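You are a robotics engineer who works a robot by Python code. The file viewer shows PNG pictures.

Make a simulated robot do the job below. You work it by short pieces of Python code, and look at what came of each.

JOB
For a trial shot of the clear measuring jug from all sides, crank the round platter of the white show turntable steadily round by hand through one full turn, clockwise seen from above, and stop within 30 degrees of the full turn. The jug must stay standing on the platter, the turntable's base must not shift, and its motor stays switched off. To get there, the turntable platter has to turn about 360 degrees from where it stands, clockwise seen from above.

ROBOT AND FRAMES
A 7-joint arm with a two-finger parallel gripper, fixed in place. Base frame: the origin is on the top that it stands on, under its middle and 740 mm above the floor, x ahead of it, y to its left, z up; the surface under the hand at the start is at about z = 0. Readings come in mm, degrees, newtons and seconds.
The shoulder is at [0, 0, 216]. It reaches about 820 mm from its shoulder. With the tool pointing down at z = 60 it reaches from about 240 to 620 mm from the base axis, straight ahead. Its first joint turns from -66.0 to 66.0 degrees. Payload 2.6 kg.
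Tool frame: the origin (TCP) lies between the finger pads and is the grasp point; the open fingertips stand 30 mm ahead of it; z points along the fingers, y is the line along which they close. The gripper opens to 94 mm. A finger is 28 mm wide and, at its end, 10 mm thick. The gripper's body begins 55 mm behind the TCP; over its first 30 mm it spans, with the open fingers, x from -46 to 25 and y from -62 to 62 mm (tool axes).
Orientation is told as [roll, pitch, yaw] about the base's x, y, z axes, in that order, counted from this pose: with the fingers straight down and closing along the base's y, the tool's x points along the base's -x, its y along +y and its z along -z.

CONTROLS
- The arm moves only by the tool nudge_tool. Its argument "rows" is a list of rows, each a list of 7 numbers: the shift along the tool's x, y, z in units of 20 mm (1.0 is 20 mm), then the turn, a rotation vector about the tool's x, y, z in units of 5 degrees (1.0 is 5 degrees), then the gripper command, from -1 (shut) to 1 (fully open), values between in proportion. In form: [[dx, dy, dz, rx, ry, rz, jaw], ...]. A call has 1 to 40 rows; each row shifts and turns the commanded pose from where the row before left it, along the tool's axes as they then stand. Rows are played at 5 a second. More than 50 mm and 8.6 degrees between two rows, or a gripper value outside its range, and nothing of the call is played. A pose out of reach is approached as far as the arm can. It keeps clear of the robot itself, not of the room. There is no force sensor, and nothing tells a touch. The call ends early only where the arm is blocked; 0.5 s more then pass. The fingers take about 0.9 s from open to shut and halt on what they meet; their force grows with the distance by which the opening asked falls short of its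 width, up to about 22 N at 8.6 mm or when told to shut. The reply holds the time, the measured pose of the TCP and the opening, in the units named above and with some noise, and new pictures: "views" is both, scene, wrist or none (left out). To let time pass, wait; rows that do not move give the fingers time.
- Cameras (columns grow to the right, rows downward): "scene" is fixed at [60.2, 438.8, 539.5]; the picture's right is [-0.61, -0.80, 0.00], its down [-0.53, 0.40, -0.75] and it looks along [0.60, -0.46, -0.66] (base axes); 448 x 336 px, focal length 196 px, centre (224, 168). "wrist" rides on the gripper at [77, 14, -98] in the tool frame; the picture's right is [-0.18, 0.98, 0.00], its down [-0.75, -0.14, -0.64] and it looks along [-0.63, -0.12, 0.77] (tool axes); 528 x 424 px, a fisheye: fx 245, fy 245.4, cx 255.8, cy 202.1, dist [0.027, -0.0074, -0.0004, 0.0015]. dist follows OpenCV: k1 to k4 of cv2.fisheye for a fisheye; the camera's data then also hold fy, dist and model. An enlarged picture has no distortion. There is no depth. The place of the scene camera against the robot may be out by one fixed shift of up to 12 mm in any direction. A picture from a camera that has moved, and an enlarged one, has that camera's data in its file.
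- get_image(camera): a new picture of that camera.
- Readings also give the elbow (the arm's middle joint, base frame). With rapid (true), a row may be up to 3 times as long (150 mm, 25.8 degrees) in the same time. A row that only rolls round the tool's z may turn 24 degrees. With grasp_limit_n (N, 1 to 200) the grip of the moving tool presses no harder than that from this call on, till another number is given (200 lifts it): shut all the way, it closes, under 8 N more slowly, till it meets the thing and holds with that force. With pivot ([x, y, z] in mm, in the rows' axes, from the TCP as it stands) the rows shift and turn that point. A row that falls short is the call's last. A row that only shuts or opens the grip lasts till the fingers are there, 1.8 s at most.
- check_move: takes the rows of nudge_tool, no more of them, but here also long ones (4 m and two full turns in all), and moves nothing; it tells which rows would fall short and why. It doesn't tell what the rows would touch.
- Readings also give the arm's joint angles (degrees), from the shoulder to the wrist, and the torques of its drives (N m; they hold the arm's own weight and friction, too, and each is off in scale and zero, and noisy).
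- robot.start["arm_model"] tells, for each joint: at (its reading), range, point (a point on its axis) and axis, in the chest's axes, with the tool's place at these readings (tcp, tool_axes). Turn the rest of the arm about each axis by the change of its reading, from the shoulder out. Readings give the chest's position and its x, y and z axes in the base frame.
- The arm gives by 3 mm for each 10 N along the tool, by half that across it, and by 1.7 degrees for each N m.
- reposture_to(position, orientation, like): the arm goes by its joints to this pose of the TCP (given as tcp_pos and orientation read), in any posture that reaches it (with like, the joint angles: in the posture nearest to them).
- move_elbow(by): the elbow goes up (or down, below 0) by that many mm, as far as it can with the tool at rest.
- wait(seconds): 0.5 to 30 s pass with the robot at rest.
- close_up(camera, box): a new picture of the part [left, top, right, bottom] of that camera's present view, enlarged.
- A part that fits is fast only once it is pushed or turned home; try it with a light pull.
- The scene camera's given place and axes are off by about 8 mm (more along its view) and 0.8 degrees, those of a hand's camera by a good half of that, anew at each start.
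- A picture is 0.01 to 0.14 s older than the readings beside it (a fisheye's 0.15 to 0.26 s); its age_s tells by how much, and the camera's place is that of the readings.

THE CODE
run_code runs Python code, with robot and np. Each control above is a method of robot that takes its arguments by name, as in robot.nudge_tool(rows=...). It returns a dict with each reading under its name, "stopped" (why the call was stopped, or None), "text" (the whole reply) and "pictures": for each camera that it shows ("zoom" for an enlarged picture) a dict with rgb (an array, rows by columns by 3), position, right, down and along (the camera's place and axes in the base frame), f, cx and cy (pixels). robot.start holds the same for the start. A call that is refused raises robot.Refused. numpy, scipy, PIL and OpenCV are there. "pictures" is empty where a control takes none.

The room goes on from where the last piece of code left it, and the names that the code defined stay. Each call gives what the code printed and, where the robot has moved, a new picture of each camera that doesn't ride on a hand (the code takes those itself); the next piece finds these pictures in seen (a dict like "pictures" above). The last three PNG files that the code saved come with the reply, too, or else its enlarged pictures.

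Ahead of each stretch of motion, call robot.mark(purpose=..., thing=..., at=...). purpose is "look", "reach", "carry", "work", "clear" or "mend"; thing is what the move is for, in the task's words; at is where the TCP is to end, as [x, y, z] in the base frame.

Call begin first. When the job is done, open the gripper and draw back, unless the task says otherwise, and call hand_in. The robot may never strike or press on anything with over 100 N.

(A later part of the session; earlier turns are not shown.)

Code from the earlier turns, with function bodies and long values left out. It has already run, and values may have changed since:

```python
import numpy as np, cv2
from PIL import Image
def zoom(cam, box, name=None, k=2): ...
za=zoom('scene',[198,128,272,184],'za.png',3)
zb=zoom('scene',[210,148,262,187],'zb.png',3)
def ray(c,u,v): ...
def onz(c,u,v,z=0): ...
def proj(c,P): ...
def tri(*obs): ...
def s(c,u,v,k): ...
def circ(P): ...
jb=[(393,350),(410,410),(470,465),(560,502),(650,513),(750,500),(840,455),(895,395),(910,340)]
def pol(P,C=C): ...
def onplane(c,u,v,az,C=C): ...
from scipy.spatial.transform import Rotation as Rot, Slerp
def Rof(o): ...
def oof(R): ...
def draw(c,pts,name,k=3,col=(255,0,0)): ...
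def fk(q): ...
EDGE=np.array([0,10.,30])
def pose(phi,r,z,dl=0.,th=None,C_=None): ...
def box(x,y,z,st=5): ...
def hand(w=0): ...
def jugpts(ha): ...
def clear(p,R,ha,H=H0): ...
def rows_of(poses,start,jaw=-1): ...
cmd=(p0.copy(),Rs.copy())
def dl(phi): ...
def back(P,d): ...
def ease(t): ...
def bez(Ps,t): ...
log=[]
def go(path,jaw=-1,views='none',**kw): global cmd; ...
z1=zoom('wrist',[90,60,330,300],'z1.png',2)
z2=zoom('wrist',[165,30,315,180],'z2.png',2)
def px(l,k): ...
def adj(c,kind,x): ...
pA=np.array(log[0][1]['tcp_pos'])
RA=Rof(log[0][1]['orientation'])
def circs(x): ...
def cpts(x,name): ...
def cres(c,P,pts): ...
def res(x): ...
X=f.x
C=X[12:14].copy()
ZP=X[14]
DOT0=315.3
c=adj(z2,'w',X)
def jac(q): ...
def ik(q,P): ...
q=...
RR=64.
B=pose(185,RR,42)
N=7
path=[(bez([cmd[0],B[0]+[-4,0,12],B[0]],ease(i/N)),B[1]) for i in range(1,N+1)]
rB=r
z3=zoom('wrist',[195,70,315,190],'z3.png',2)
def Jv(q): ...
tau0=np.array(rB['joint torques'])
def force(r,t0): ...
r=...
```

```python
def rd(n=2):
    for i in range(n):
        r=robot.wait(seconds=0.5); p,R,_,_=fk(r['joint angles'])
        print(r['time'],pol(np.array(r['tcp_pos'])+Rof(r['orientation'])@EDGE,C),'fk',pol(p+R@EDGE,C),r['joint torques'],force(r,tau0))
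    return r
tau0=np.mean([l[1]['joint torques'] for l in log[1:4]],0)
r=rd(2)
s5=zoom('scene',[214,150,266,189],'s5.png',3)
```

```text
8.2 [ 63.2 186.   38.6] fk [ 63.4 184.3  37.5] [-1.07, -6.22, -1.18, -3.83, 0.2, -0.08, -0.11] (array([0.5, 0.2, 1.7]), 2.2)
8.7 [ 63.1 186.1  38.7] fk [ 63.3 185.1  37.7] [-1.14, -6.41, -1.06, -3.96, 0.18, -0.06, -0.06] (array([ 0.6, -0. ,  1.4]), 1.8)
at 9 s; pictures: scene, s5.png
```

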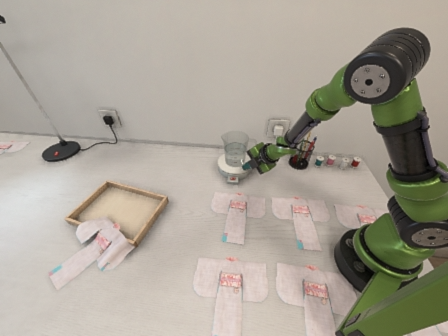

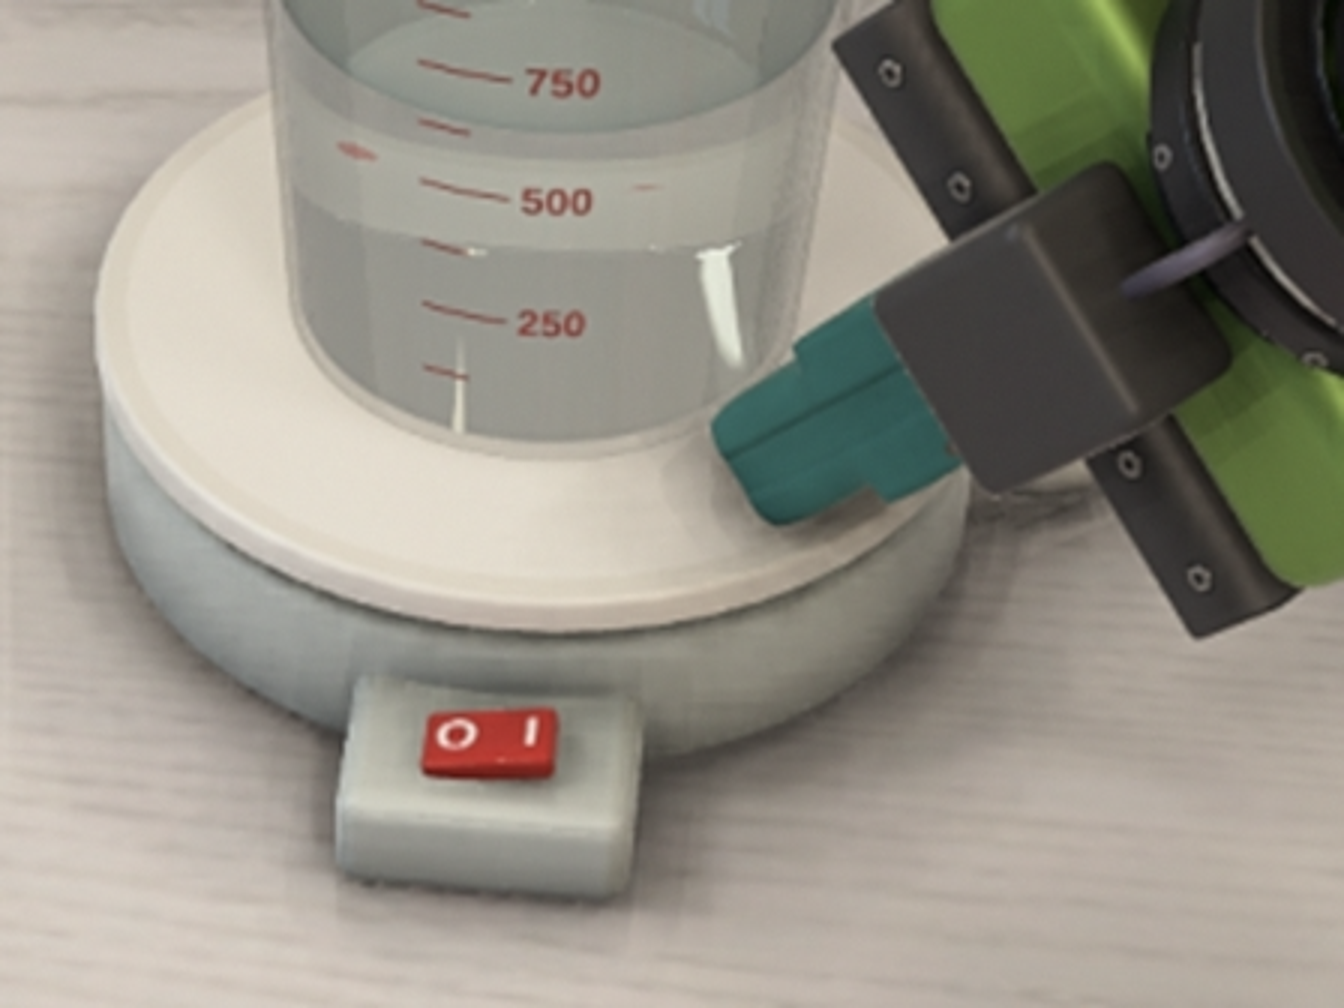

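```python
ZS=35.4
def prof(total,v=5.,nr=3):
    n=int(round(abs(total)/v))+nr
    w=np.minimum(1,np.minimum(np.arange(1,n+1),np.arange(n,0,-1))/(nr+1.))
    return np.cumsum(w)/w.sum()*total
def arc(a0,a1,z=None,v=5.,nr=3): return [pose(a0+d,RR,ZS if z is None else z,dl(a0+d)) for d in prof(a1-a0,v,nr)]
robot.mark(purpose='work',thing='turntable platter',at=[float(x) for x in pose(73,RR,ZS,dl(73))[0]])
r=go([pose(185,RR,ZS)]+arc(185,160,nr=2))
w6=zoom('wrist',[110,30,330,250],'w6.png',2)
s6=zoom('scene',[198,128,272,184],'s6.png',3)
def reddot(c,kind):
    im=c['rgb'].astype(float); m=((im[...,0]-im[...,1]>45)&(im[...,0]>120)).astype(np.uint8)
    n,lab,st,cen=cv2.connectedComponentsWithStats(m); out=[]
    for i in range(1,n):
        if st[i,4]>=4:
            p=pol(onz(adj(c,kind,X),*cen[i],ZP),C)
            if 50<p[0]<72: out.append((cen[i].round(),int(st[i,4]),p,round((DOT0-p[1])%360,1)))
    return out
print(reddot(w6,'w')); print(reddot(s6,'s'))
```

```text
t 10.6 stopped None err [-0.  -0.4  1.5] [ 0.2 -0.3 -0.1] edge [ 63.8 160.3  36.9] w 0.1
 q [-55.7, 37.5, -46.9, 123.3, -21.0, -4.7, -25.1] tau [-1.8, -5.64, -0.97, -2.37, 0.18, 0.09, -0.05] elbow [131.7, 155.1, 450.4]
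[(array([174., 184.]), 48, array([ 62.1, 285.1,  37.6]), np.float64(30.2))]
[]
at 11 s; pictures: scene, w6.png, s6.png
```

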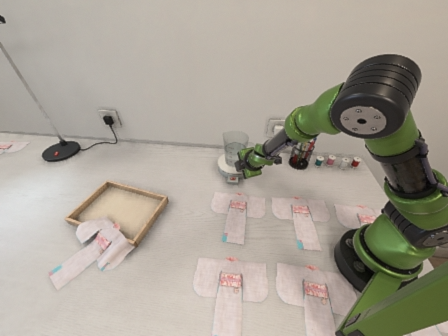

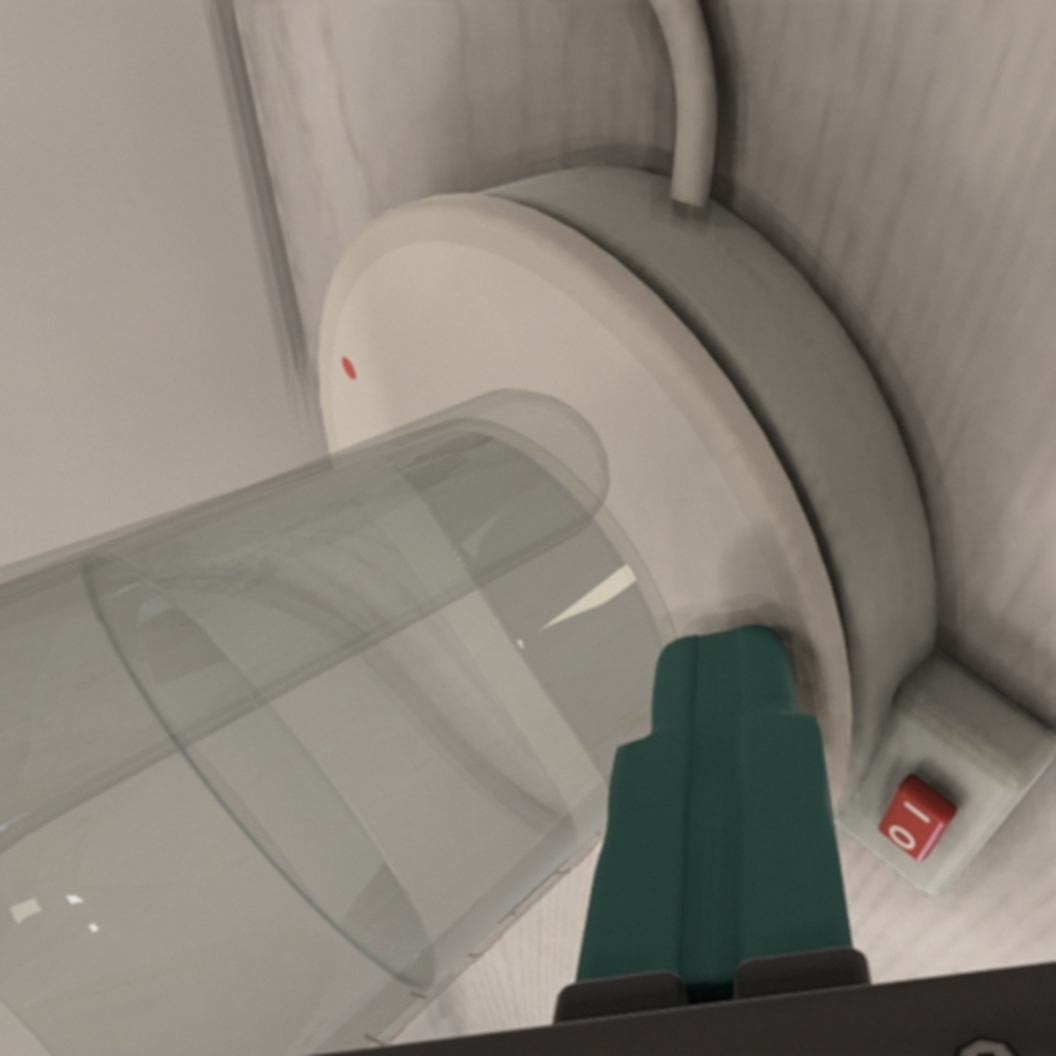

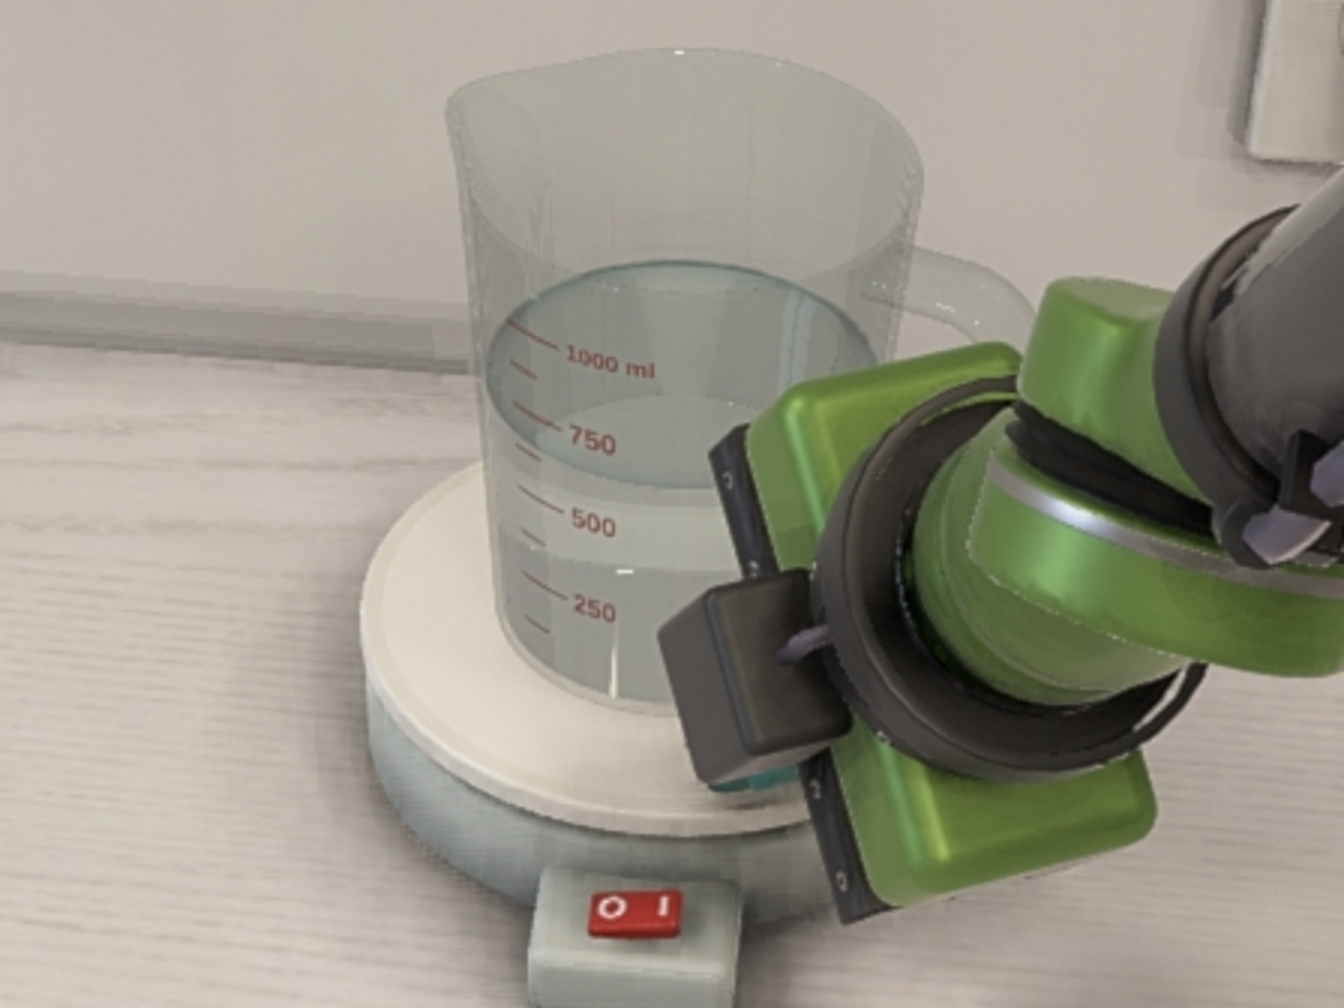

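```python
def oncyl(c,uv,rf=lambda z:41+5.5*(z-37.6)/116):
    o,d=ray(adj(c,'s',X),*uv); r=44
    for _ in range(4):
        oo=o[:2]-C; a=d[:2]@d[:2]; b=oo@d[:2]; t=(-b-np.sqrt(b*b-a*(oo@oo-r*r)))/a; P=o+t*d; r=rf(P[2])
    return pol(P,C)
for a,b in [((652,371),(558,347)),((649,452),(561,428)),((648,535),(564,511)),((647,619),(567,597))]:
    print(oncyl(za,px(a,3)),oncyl(s6,px(b,3)))
w7=zoom('wrist',[110,30,330,250]); print(reddot(w7,'w'))
draw(adj(w7,'w',X),[cpts(X,n)[::6] for n in circs(X)],'f1.png',2)
print(reddot(z2,'w'),reddot(z1,'w'))
w8=robot.get_image(camera='wrist')['pictures']['wrist']
Image.fromarray(w8['rgb']).resize((1056,848),Image.LANCZOS).save('w8.png')
for az in (220,225,230): print(az,[pol(onplane(adj(za,'s',X),*px(uv,3),az,C),C) for uv in [(925,190),(1072,262),(1012,556)]])
print('handle end',[pol(tri((adj(za,'s',X),*px((1013,545),3)),(adj(z2,'w',X),*px((420,440),2)))[0],C)])
```

```text
[ 45.6 133.2 134.2] [ 45.6 107.7 135. ]
[ 44.6 132.7 113.3] [ 44.6 107.8 114.2]
[ 43.5 132.8  90.9] [ 43.6 108.   92. ]
[ 42.4 132.8  67.4] [ 42.4 108.   68. ]
[(array([174., 184.]), 51, array([ 62.1, 285.2,  37.6]), np.float64(30.1))]
[(array([ 70., 198.]), 88, array([ 61. , 315.3,  37.6]), np.float64(0.0))] [(array([225.,  82.]), 33, array([ 61.1, 315.4,  37.6]), np.float64(359.9))]
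220 [array([ 50.1, 220. , 154.5]), array([ 81.2, 220. , 141.2]), array([ 75.5, 220. ,  63.7])]
225 [array([ 49.9, 225. , 151.8]), array([ 81.3, 225. , 136.6]), array([ 75.5, 225. ,  58.6])]
230 [array([ 50.1, 230. , 149. ]), array([ 82. , 230. , 131.9]), array([ 76.1, 230. ,  53.4])]
handle end [array([ 75., 224.,  64.])]
at 11 s; pictures: f1.png, w8.png
```

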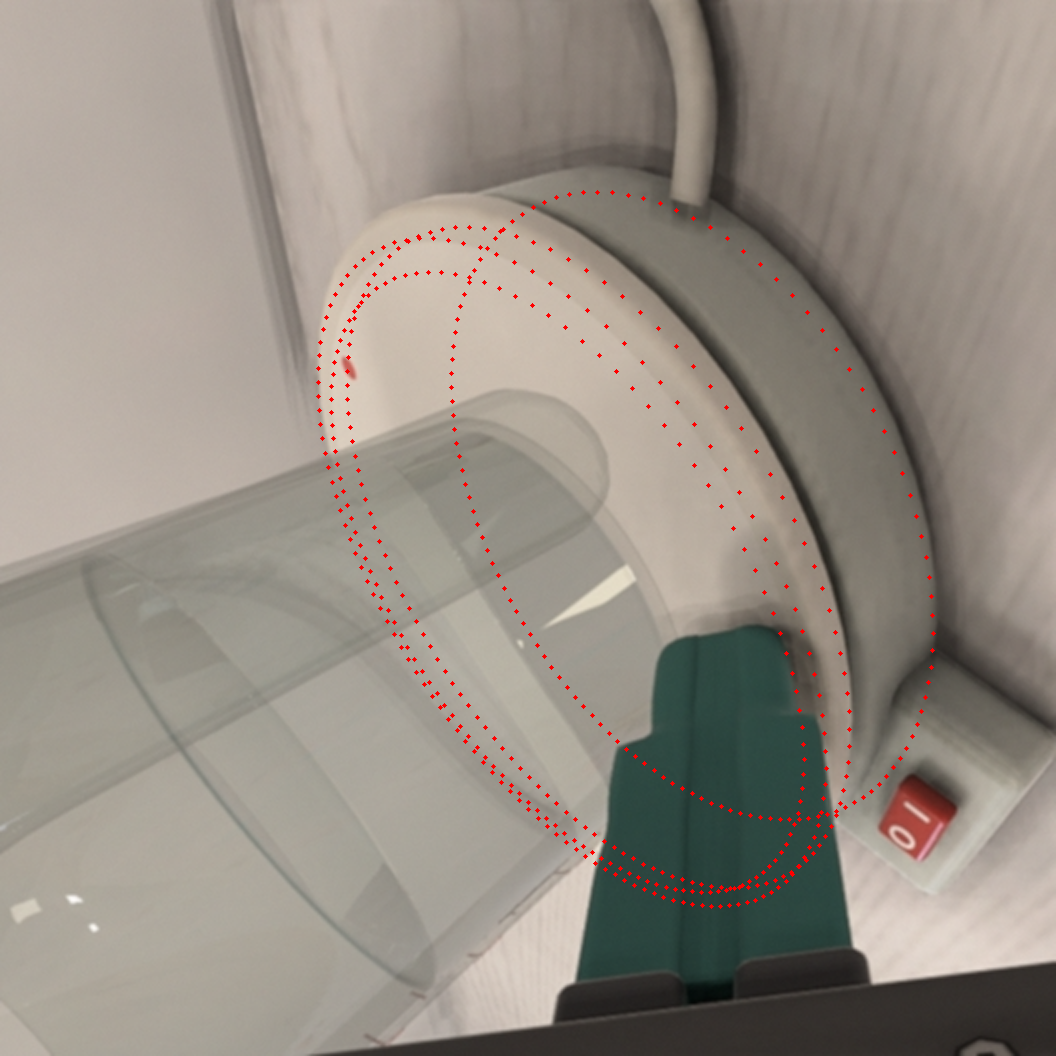

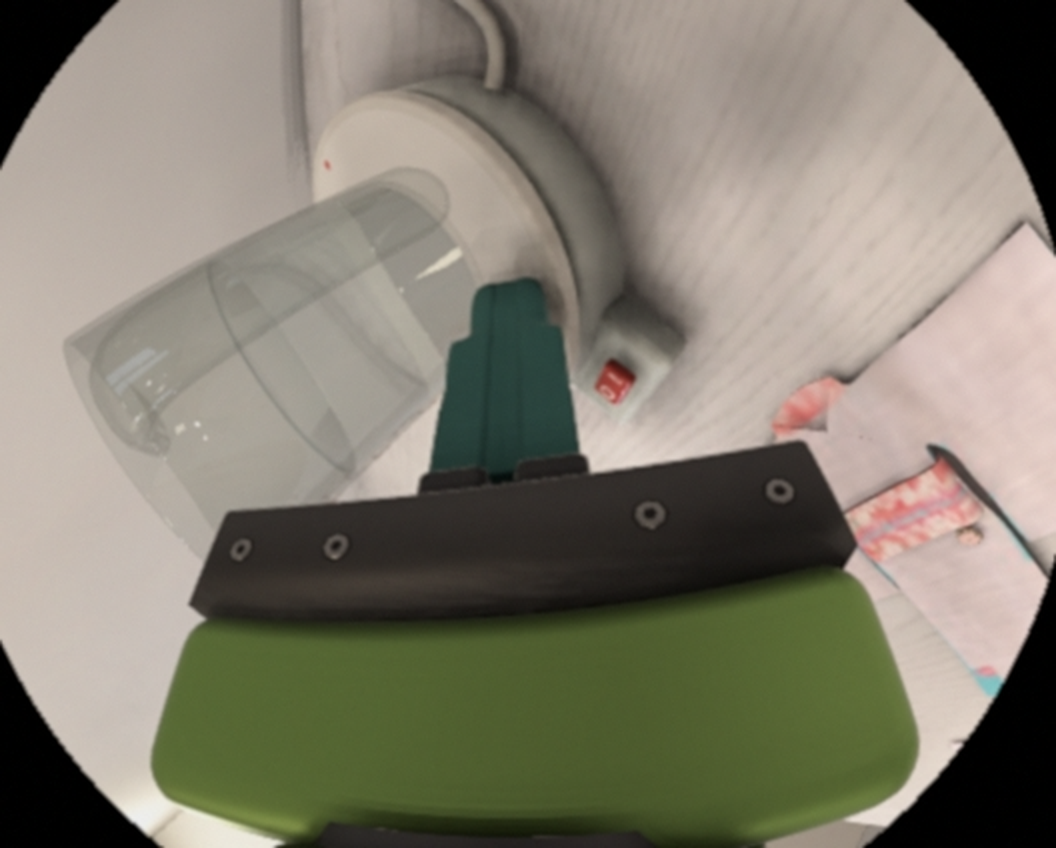

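```python
HA0=224.
def jugpts(ha):
    a=np.radians(np.arange(0,360,3)); out=[]
    for z in np.arange(38,156,3):
        r=41.5+(47.5-41.5)*(z-38)/116; da=np.abs((np.degrees(a)-(ha+180)+180)%360-180)
        rr=r+12*np.clip(1-da/30,0,1)*np.clip((z-124)/30,0,1)
        out.append(np.c_[C[0]+rr*np.cos(a),C[1]+rr*np.sin(a),np.full(len(a),z)])
    h=np.vstack([box((70,82),(-9,9),(56,142),4),box((46,75),(-9,9),(136,153),4)])
    h=h@Rot.from_euler('z',ha,degrees=True).as_matrix().T+np.r_[C,0]
    return np.vstack(out),h
for d in (2.3,4,6,10): print(d,clear(*pose(78,RR,37,d),78+39))
def dl1(a): return 2.27+(160-a)/82*1.73
p1=[pose(160+d,RR,ZS,dl1(160+d)) for d in prof(-82)]
print(robot.check_move(rows=rows_of(p1,cmd))['text'])
q=log[-1][1]['joint angles']
for P in p1: q=ik(q,P)
print(q.round())
def swing(a0,d0,a1,d1,rout,zout,N,z1):
    # lift, swing back round the outside, come down again
    out=[]
    for i in range(1,N+1):
        t=i/N
        u=np.clip((t-.06)/.88,0,1); w=np.minimum(1,np.minimum(np.linspace(0,1,201),np.linspace(1,0,201))/.2); s_=np.interp(u,np.linspace(0,1,201),np.cumsum(w)/w.sum())
        b=ease(min(1,t/.24))*ease(min(1,(1-t)/.35))
        bz=np.sin(np.pi/2*min(1,t/.2))*ease(min(1,(1-t)/.3))
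        out.append(pose(a0+(a1-a0)*s_,RR+(rout-RR)*b,ZS+(z1-ZS)*t+(zout-ZS)*bz,d0+(d1-d0)*s_))
    return out
sw=swing(78,4,200,0,108,60,22,39)
rows=np.array(rows_of(sw,p1[-1])); print((np.linalg.norm(rows[:,3:6],axis=1)*5).round(1),(np.linalg.norm(rows[:,:3],axis=1)*20).round())
for P in sw:
    q=ik(q,P); print(pol(P[0]+P[1]@EDGE,C),clear(*P,117),q.round())
```

```text
2.3 {'fing': [6, 23, 259, 140, 37], 'body': [16, 10, 271, 122, 68], 'cam': [93, 58, 330, 249, 109]}
4 {'fing': [6, 23, 259, 140, 37], 'body': [16, 10, 271, 122, 68], 'cam': [92, 57, 327, 249, 109]}
6 {'fing': [6, 23, 258, 139, 37], 'body': [15, 10, 270, 123, 68], 'cam': [91, 56, 324, 249, 109]}
10 {'fing': [5, 23, 258, 139, 37], 'body': [15, 9, 268, 125, 68], 'cam': [89, 53, 317, 250, 109]}
every row is in reach
[-38.  78. -53.  39. -21. 110. -16.]
[0.  0.5 2.4 4.4 6.4 7.6 7.6 7.6 7.6 7.6 7.6 7.6 7.6 7.6 7.6 7.6 7.6 6.2 4.2 2.2 0.4 0. ] [10. 13. 14. 14. 15. 16. 16. 16. 16. 16. 16. 16. 16. 16. 16. 17. 17. 15. 12. 10.  7.  2.]
[68.1 78.  44.2] {'fing': [10, 23, 263, 142, 44], 'body': [19, 13, 275, 124, 75], 'cam': [96, 61, 331, 251, 116]} [-38.  77. -53.  37. -22. 112. -18.]
[78.2 78.5 51.8] {'fing': [19, 23, 272, 148, 51], 'body': [31, 21, 284, 131, 83], 'cam': [104, 71, 341, 257, 124]} [-37.  78. -53.  34. -24. 116. -19.]
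[90.5 81.  57.5] {'fing': [31, 24, 283, 157, 57], 'body': [44, 29, 295, 142, 89], 'cam': [115, 83, 349, 267, 129]} [-39.  77. -53.  34. -24. 115. -20.]
[101.5  85.6  60.4] {'fing': [42, 24, 292, 170, 60], 'body': [55, 36, 302, 157, 92], 'cam': [126, 93, 353, 280, 132]} [-43.  74. -53.  42. -22. 108. -19.]
[107.6  92.1  60.8] {'fing': [48, 18, 293, 183, 60], 'body': [61, 38, 303, 173, 92], 'cam': [131, 99, 347, 293, 133]} [-50.  70. -52.  54. -20.  96. -17.]
[108. 100.  61.] {'fing': [49, 11, 287, 193, 60], 'body': [62, 37, 295, 188, 92], 'cam': [132, 99, 330, 301, 133]} [-56.  64. -52.  67. -17.  82. -16.]
[108.  107.9  61.1] {'fing': [49, 10, 279, 201, 61], 'body': [62, 37, 286, 201, 92], 'cam': [132, 100, 309, 305, 133]} [-61.  59. -52.  79. -16.  70. -16.]
[108.  115.8  61.3] {'fing': [49, 10, 271, 208, 61], 'body': [62, 37, 276, 213, 92], 'cam': [132, 104, 287, 306, 133]} [-65.  55. -52.  89. -15.  58. -16.]
[108.  123.6  61.5] {'fing': [49, 10, 261, 214, 61], 'body': [62, 37, 265, 223, 93], 'cam': [133, 110, 263, 304, 133]} [-68.  50. -53.  98. -15.  47. -16.]
[108.  131.5  61.6] {'fing': [49, 11, 251, 218, 61], 'body': [62, 38, 252, 231, 93], 'cam': [133, 118, 237, 298, 134]} [-71.  46. -53. 107. -16.  37. -17.]
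[108.  139.4  61.8] {'fing': [49, 16, 240, 217, 61], 'body': [62, 40, 239, 231, 93], 'cam': [133, 128, 210, 285, 134]} [-73.  42. -54. 114. -17.  26. -17.]
[108.  147.3  62. ] {'fing': [49, 26, 228, 214, 61], 'body': [62, 44, 225, 226, 93], 'cam': [133, 138, 183, 267, 134]} [-73.  38. -56. 121. -19.  16. -19.]
[108.  155.1  62.1] {'fing': [49, 37, 216, 209, 62], 'body': [62, 48, 211, 219, 93], 'cam': [133, 148, 156, 247, 134]} [-72.  35. -57. 127. -21.   6. -21.]
[108.  163.   62.3] {'fing': [49, 47, 203, 202, 62], 'body': [62, 54, 193, 210, 93], 'cam': [134, 158, 129, 224, 134]} [-69.  31. -57. 132. -24.  -4. -24.]
[107.  170.9  62.5] {'fing': [48, 57, 190, 193, 62], 'body': [61, 60, 171, 199, 94], 'cam': [133, 165, 104, 199, 134]} [-63.  27. -55. 135. -28. -12. -28.]
[102.5 178.8  62. ] {'fing': [43, 63, 177, 181, 62], 'body': [57, 64, 149, 184, 93], 'cam': [129, 168, 79, 169, 134]} [-52.  24. -50. 136. -36. -19. -29.]
[ 95.6 186.6  59.1] {'fing': [36, 67, 157, 166, 59], 'body': [49, 66, 122, 167, 90], 'cam': [122, 169, 52, 139, 131]} [-40.  24. -44. 134. -47. -26. -28.]
[ 87.3 193.   54.5] {'fing': [28, 69, 142, 154, 54], 'body': [40, 65, 99, 152, 86], 'cam': [115, 168, 31, 113, 126]} [-33.  26. -41. 132. -54. -32. -25.]
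[ 78.8 197.3  49.1] {'fing': [20, 68, 134, 144, 49], 'body': [31, 60, 86, 142, 80], 'cam': [107, 165, 20, 95, 121]} [-29.  29. -40. 129. -58. -37. -24.]
[ 71.4 199.6  44.1] {'fing': [13, 66, 132, 138, 44], 'body': [23, 55, 81, 135, 75], 'cam': [101, 161, 16, 85, 116]} [-27.  31. -39. 127. -59. -40. -23.]
[ 66.  200.   40.4] {'fing': [8, 63, 133, 136, 40], 'body': [18, 50, 81, 132, 72], 'cam': [96, 157, 17, 82, 112]} [-27.  32. -39. 126. -59. -40. -23.]
[ 64. 200.  39.] {'fing': [6, 62, 133, 135, 39], 'body': [16, 48, 81, 131, 70], 'cam': [94, 156, 18, 81, 111]} [-27.  32. -38. 125. -59. -40. -23.]
at 11 s; pictures: scene
```

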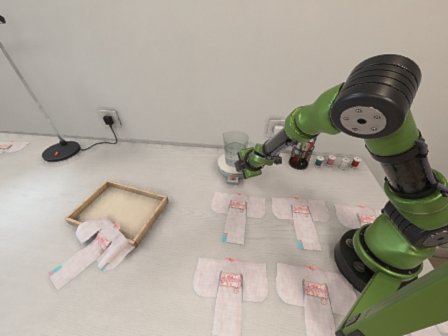

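```python
def dl1(a): return 2.27+(160-a)/83*4.73
p1=[pose(160+d,RR,ZS,dl1(160+d)) for d in prof(-83)]
robot.mark(purpose='work',thing='turntable platter',at=[float(x) for x in p1[-1][0]])
r=go(p1)
s7=zoom('scene',[198,128,272,184],'s7.png',3)
w7=robot.get_image(camera='wrist')['pictures']['wrist']
Image.fromarray(w7['rgb']).resize((1056,848),Image.LANCZOS).save('w7.png')
print(reddot(s7,'s'))
```

```text
t 14.9 stopped None err [0.5 0.5 1.6] [-0.3  0.  -0.1] edge [64.4 76.7 37.1] w 0.1
 q [-36.0, 74.1, -41.4, 40.8, -31.3, 106.8, -12.5] tau [-1.04, -10.96, -1.26, -4.01, 0.0, 0.15, -0.1] elbow [258.2, 165.1, 280.2]
[]
at 15 s; pictures: scene, s7.png, w7.png
```

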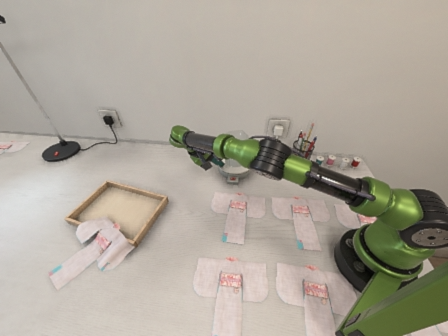

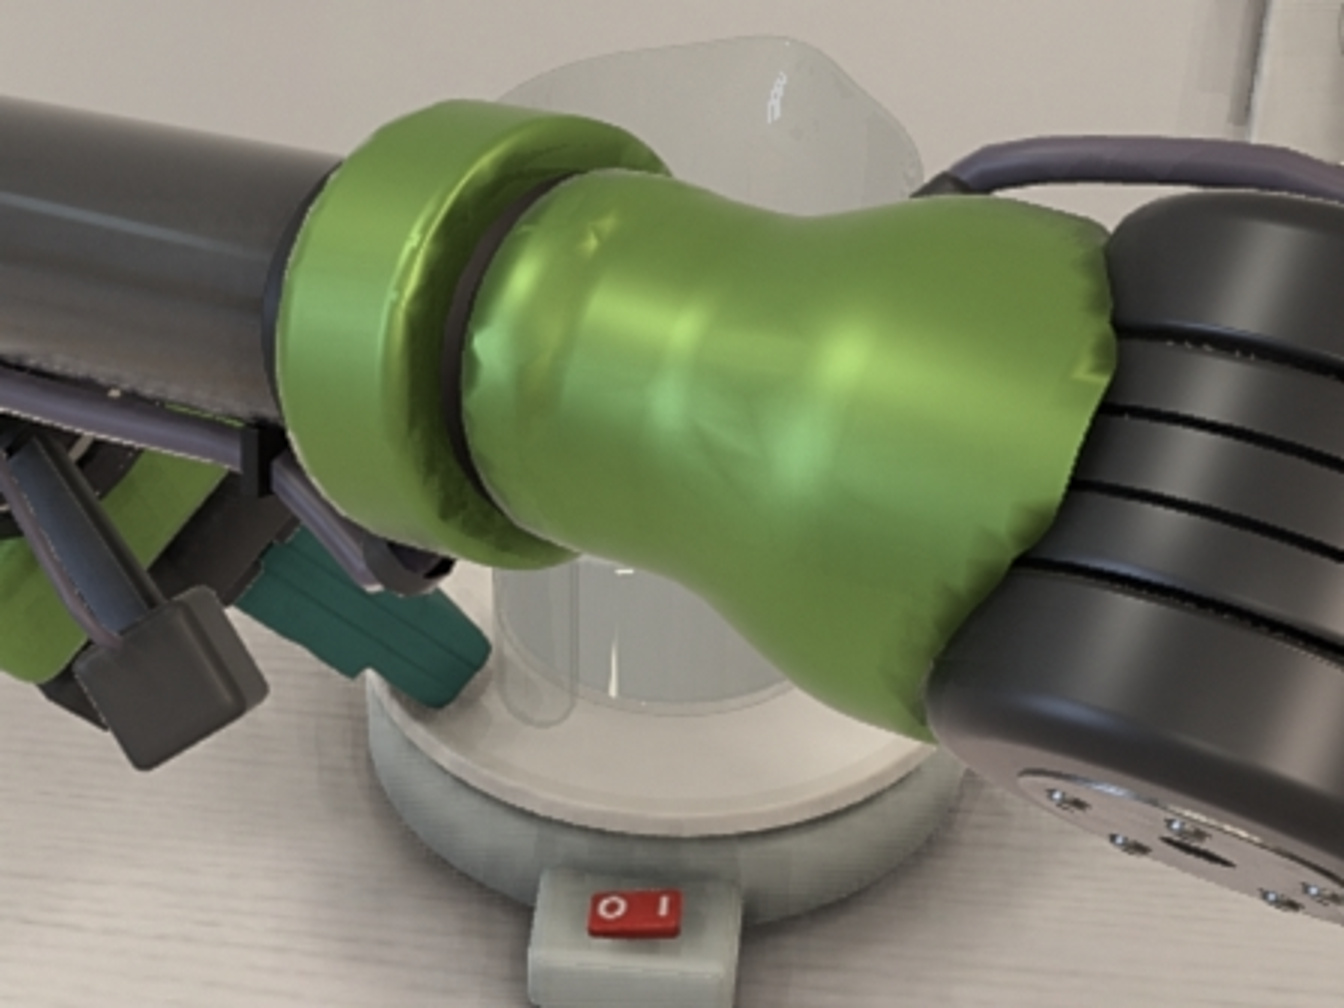

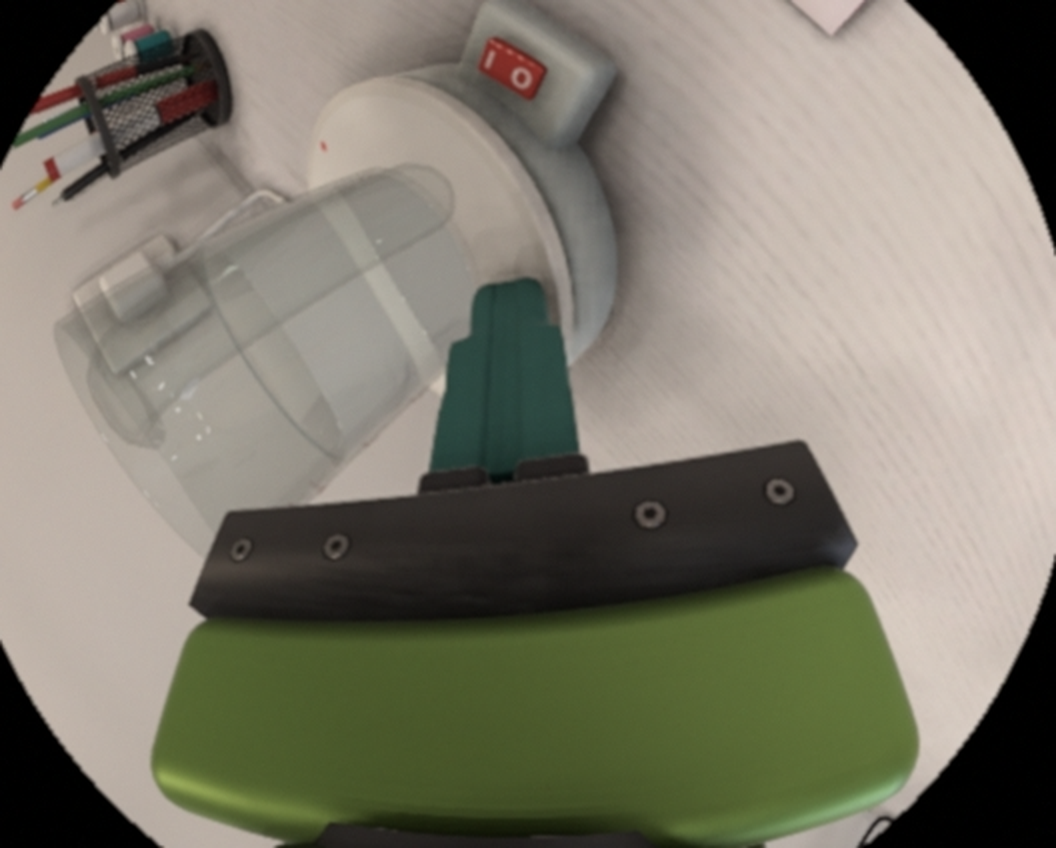

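```python
c=adj(s7,'s',X); o,d=ray(c,*px((538,712),3)); oo=o[:2]-C; a=d[:2]@d[:2]; b=oo@d[:2]; t=(-b-np.sqrt(b*b-a*(oo@oo-75.5**2)))/a; print('handle end',pol(o+t*d,C))
sw=swing(77,7,200,0,114,57,22,38.8)
rows=np.array(rows_of(sw,cmd)); print((np.linalg.norm(rows[:,3:6],axis=1)*5).round(1))
cl=[clear(*P,116) for P in sw]
print({k:np.min([c[k] for c in cl],0) for k in cl[0]})
print([c['fing'][1] for c in cl])
def dl2(a): return float(np.clip((200-a)/126*10,0,10))
p2=[pose(200,RR,36.5),pose(200,RR,ZS)]+[pose(200+d,RR,ZS,dl2(200+d)) for d in prof(-126)]
print(len(p2))
print(robot.check_move(rows=rows_of(sw+p2[1::3]+[p2[-1]],cmd))['text'])
```

```text
handle end [ 75.5 118.7  64.8]
[0.  0.5 2.4 4.3 6.2 7.5 7.5 7.5 7.5 7.5 7.5 7.5 7.5 7.5 7.5 7.5 7.4 6.1 4.1 2.2 0.4 0. ]
{'fing': array([  6,  15, 131, 135,  38]), 'body': array([ 16,  12,  80, 125,  70]), 'cam': array([ 94,  59,  16,  81, 111])}
[23, 24, 26, 27, 23, 16, 15, 15, 16, 17, 22, 31, 42, 53, 62, 68, 71, 72, 70, 67, 64, 63]
30
every row is in reach
at 15 s; pictures: scene
```

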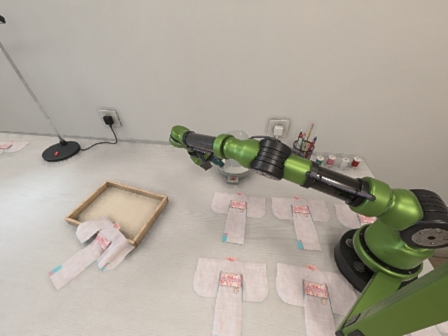

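```python
robot.mark(purpose='reach',thing='turntable platter',at=[float(x) for x in pose(200,RR,ZS)[0]])
r=go(sw)
s8=zoom('scene',[198,128,272,184],'s8.png',3)
w8=robot.get_image(camera='wrist')['pictures']['wrist']
Image.fromarray(w8['rgb']).resize((1056,848),Image.LANCZOS).save('w8.png')
print(reddot(s8,'s'),reddot(w8,'w'))
```

```text
t 20.1 stopped None err [0.5 0.2 0.3] [-0.1  0.1  0.1] edge [ 63.5 200.   39.1] w 0.1
 q [45.8, 35.1, 44.9, 125.0, -158.5, 8.2, 29.4] tau [-1.17, -7.15, 2.86, -4.29, 0.08, 0.46, -0.13] elbow [150.9, -126.6, 461.1]
[] []
at 20 s; pictures: scene, s8.png, w8.png
```

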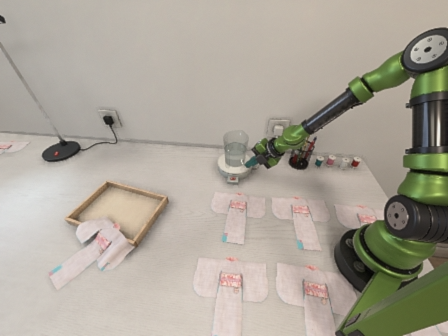

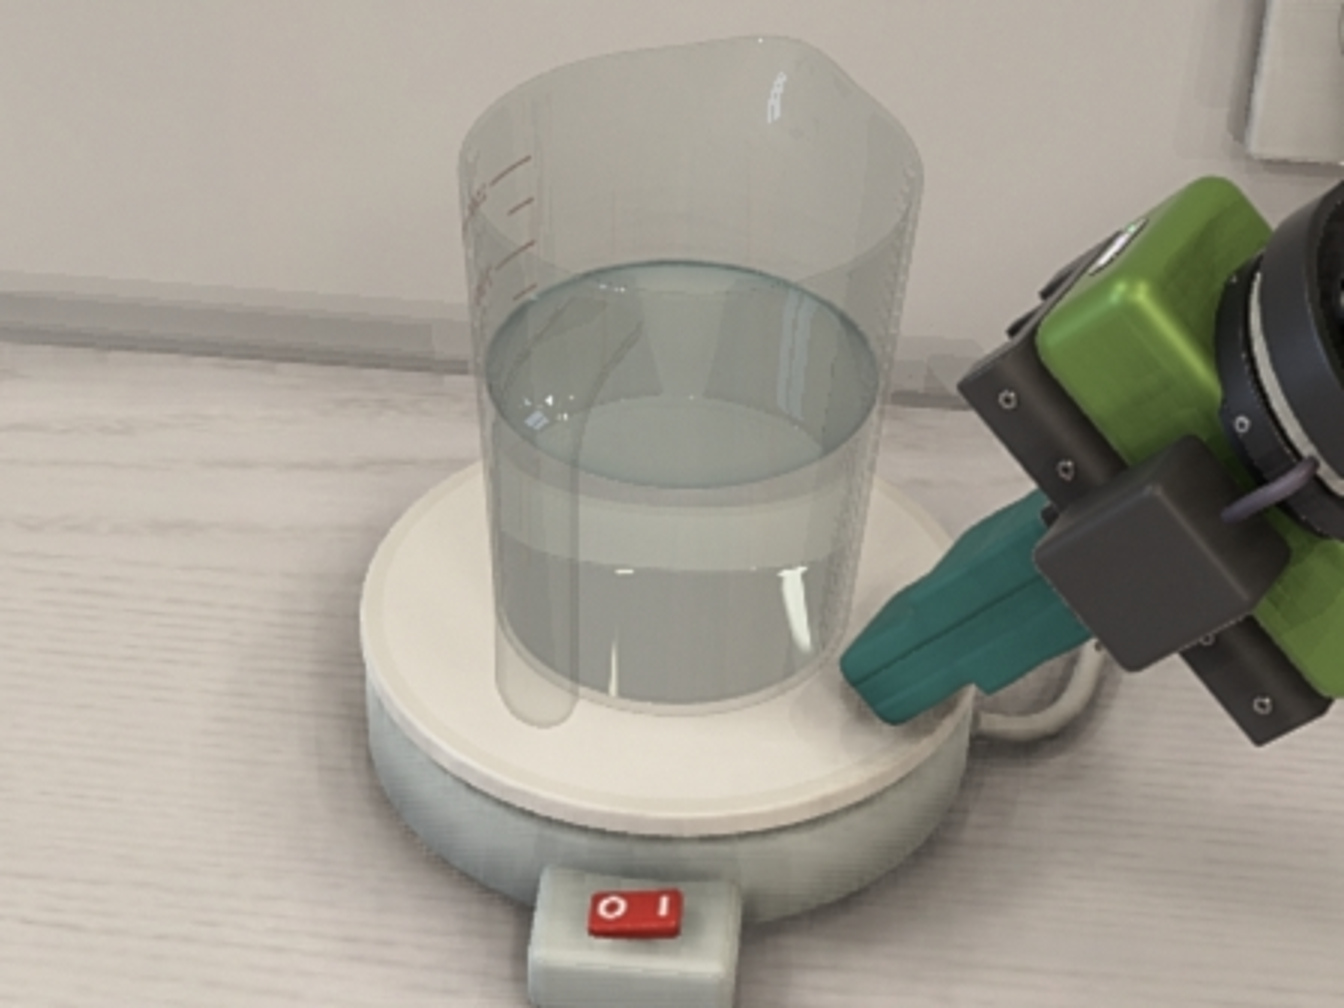

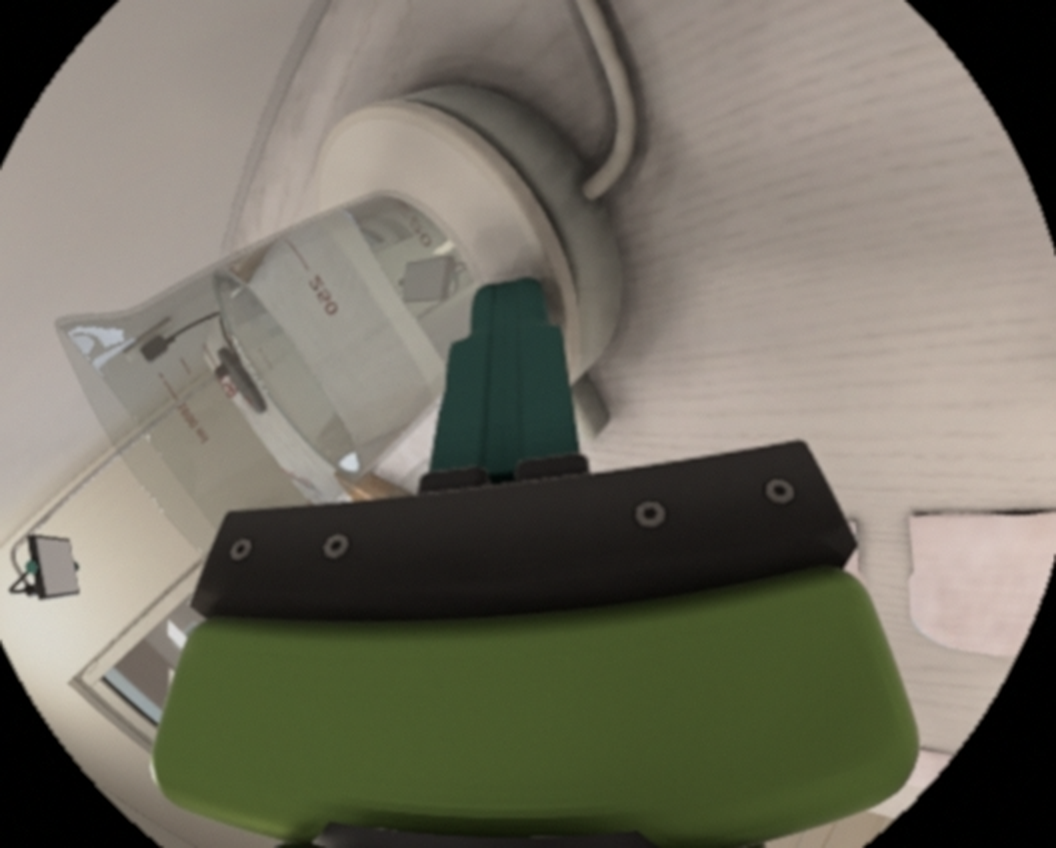

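```python
q=np.array(log[-1][1]['joint angles']); 
for P in p2:
    q2=ik(q,P); print(pol(P[0]+P[1]@EDGE,C),q2.round(),np.abs(q2-q).max().round(1),fk(q2)[2][3].round()); q=q2
print(robot.check_move(rows=rows_of(p2,cmd)))
def oncyl_far(c,uv,rf=lambda z:41+5.5*(z-37.6)/116):
    o,d=ray(adj(c,'s',X),*uv); r=44
    for _ in range(4):
        oo=o[:2]-C; a=d[:2]@d[:2]; b=oo@d[:2]; t=(-b+np.sqrt(b*b-a*(oo@oo-r*r)))/a; P=o+t*d; r=rf(P[2])
    return pol(P,C)
print(oncyl_far(s8,px((530,157),3)),oncyl(za,px((585,357),3)))
```

```text
[ 64.  200.   36.5] [  46.   36.   45.  125. -159.    9.   29.] 0.7 [ 151. -128.  456.]
[ 64.  200.   35.4] [  46.   36.   45.  125. -159.    9.   29.] 0.2 [ 152. -128.  456.]
[ 64.  198.7  35.4] [  45.   35.   45.  126. -158.   10.   29.] 1.1 [ 152. -125.  457.]
[ 64.  196.2  35.4] [  43.   35.   44.  126. -157.   12.   30.] 2.2 [ 154. -117.  460.]
[ 64.  192.4  35.4] [  39.   33.   42.  127. -154.   16.   31.] 3.4 [ 156. -105.  464.]
[ 64.  187.4  35.4] [  34.   32.   39.  128. -149.   19.   32.] 5.0 [160. -88. 468.]
[ 64.  182.4  35.4] [  29.   31.   36.  128. -144.   23.   32.] 5.4 [163. -72. 471.]
[ 64.  177.3  35.4] [  24.   30.   34.  128. -138.   26.   31.] 6.1 [167. -57. 473.]
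[ 64.  172.3  35.4] [  19.   30.   32.  127. -131.   30.   30.] 6.3 [170. -44. 473.]
[ 64.  167.2  35.4] [  15.   30.   31.  126. -125.   34.   28.] 6.1 [175. -34. 472.]
[ 64.  162.2  35.4] [  12.   31.   30.  124. -120.   38.   27.] 5.6 [180. -24. 469.]
[ 64.  157.2  35.4] [   9.   32.   30.  122. -115.   42.   25.] 5.0 [185. -16. 466.]
[ 64.  152.1  35.4] [   7.   33.   30.  120. -110.   46.   24.] 4.4 [191.  -9. 461.]
[ 64.  147.1  35.4] [   4.   35.   30.  117. -107.   51.   22.] 4.4 [198.  -1. 456.]
[ 64.  142.   35.4] [   2.   37.   30.  114. -103.   55.   21.] 4.4 [205.   6. 451.]
[ 64.  137.   35.4] [   0.   38.   29.  110. -101.   59.   20.] 4.3 [211.  13. 444.]
[ 64.  132.   35.4] [ -2.  40.  29. 106. -98.  64.  19.] 4.2 [218.  20. 437.]
[ 64.  126.9  35.4] [ -3.  42.  28. 102. -96.  68.  18.] 4.2 [225.  27. 430.]
[ 64.  121.9  35.4] [ -5.  44.  28.  98. -94.  72.  17.] 4.3 [231.  34. 421.]
[ 64.  116.8  35.4] [ -7.  46.  27.  94. -92.  76.  16.] 4.5 [238.  41. 413.]
[ 64.  111.8  35.4] [ -8.  48.  26.  89. -91.  80.  15.] 4.8 [244.  47. 403.]
[ 64.  106.8  35.4] [-10.  51.  25.  84. -89.  84.  14.] 5.1 [250.  54. 393.]
[ 64.  101.7  35.4] [-11.  53.  24.  78. -88.  88.  13.] 5.3 [256.  61. 382.]
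[64.  96.7 35.4] [-12.  56.  22.  73. -87.  93.  11.] 5.7 [262.  68. 370.]
[64.  91.6 35.4] [-14.  58.  21.  67. -86.  97.   9.] 6.1 [267.  75. 357.]
[64.  86.6 35.4] [-15.  61.  19.  60. -86. 102.   7.] 6.6 [273.  81. 342.]
[64.  81.6 35.4] [-16.  64.  17.  53. -85. 107.   5.] 7.3 [278.  88. 326.]
[64.  77.8 35.4] [-17.  67.  16.  47. -85. 111.   2.] 6.1 [281.  93. 311.]
[64.  75.3 35.4] [-17.  69.  15.  42. -85. 115.  -0.] 4.6 [284.  97. 300.]
[64.  74.  35.4] [-18.  71.  14.  40. -85. 116.  -1.] 2.5 [285.  98. 294.]
{'stopped': None, 'text': 'every row is in reach', 'every row is in reach': '', 'pictures': {}}
[ 45.7   6.  135.9] [ 45.6 115.5 134.7]
at 20 s; pictures: scene
```

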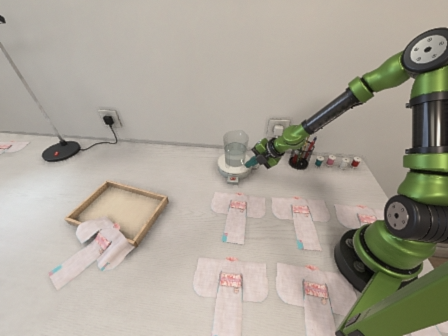

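```python
robot.mark(purpose='work',thing='turntable platter',at=[float(x) for x in p2[-1][0]])
r=go(p2)
s9=zoom('scene',[198,128,272,184],'s9.png',3)
w9=robot.get_image(camera='wrist')['pictures']['wrist']
Image.fromarray(w9['rgb']).resize((1056,848),Image.LANCZOS).save('w9.png')
print(reddot(s9,'s'),reddot(w9,'w'))
```

```text
t 26.7 stopped None err [-1.  -0.2  1.1] [-0.2 -0.1  0.1] edge [63.5 74.7 36.5] w 0.1
 q [-17.2, 70.6, 15.8, 39.5, -87.9, 117.3, -1.7] tau [-0.89, -11.83, 1.36, -4.61, 0.16, -0.08, -0.02] elbow [287.7, 96.7, 291.5]
[] []
at 27 s; pictures: scene, s9.png, w9.png
```

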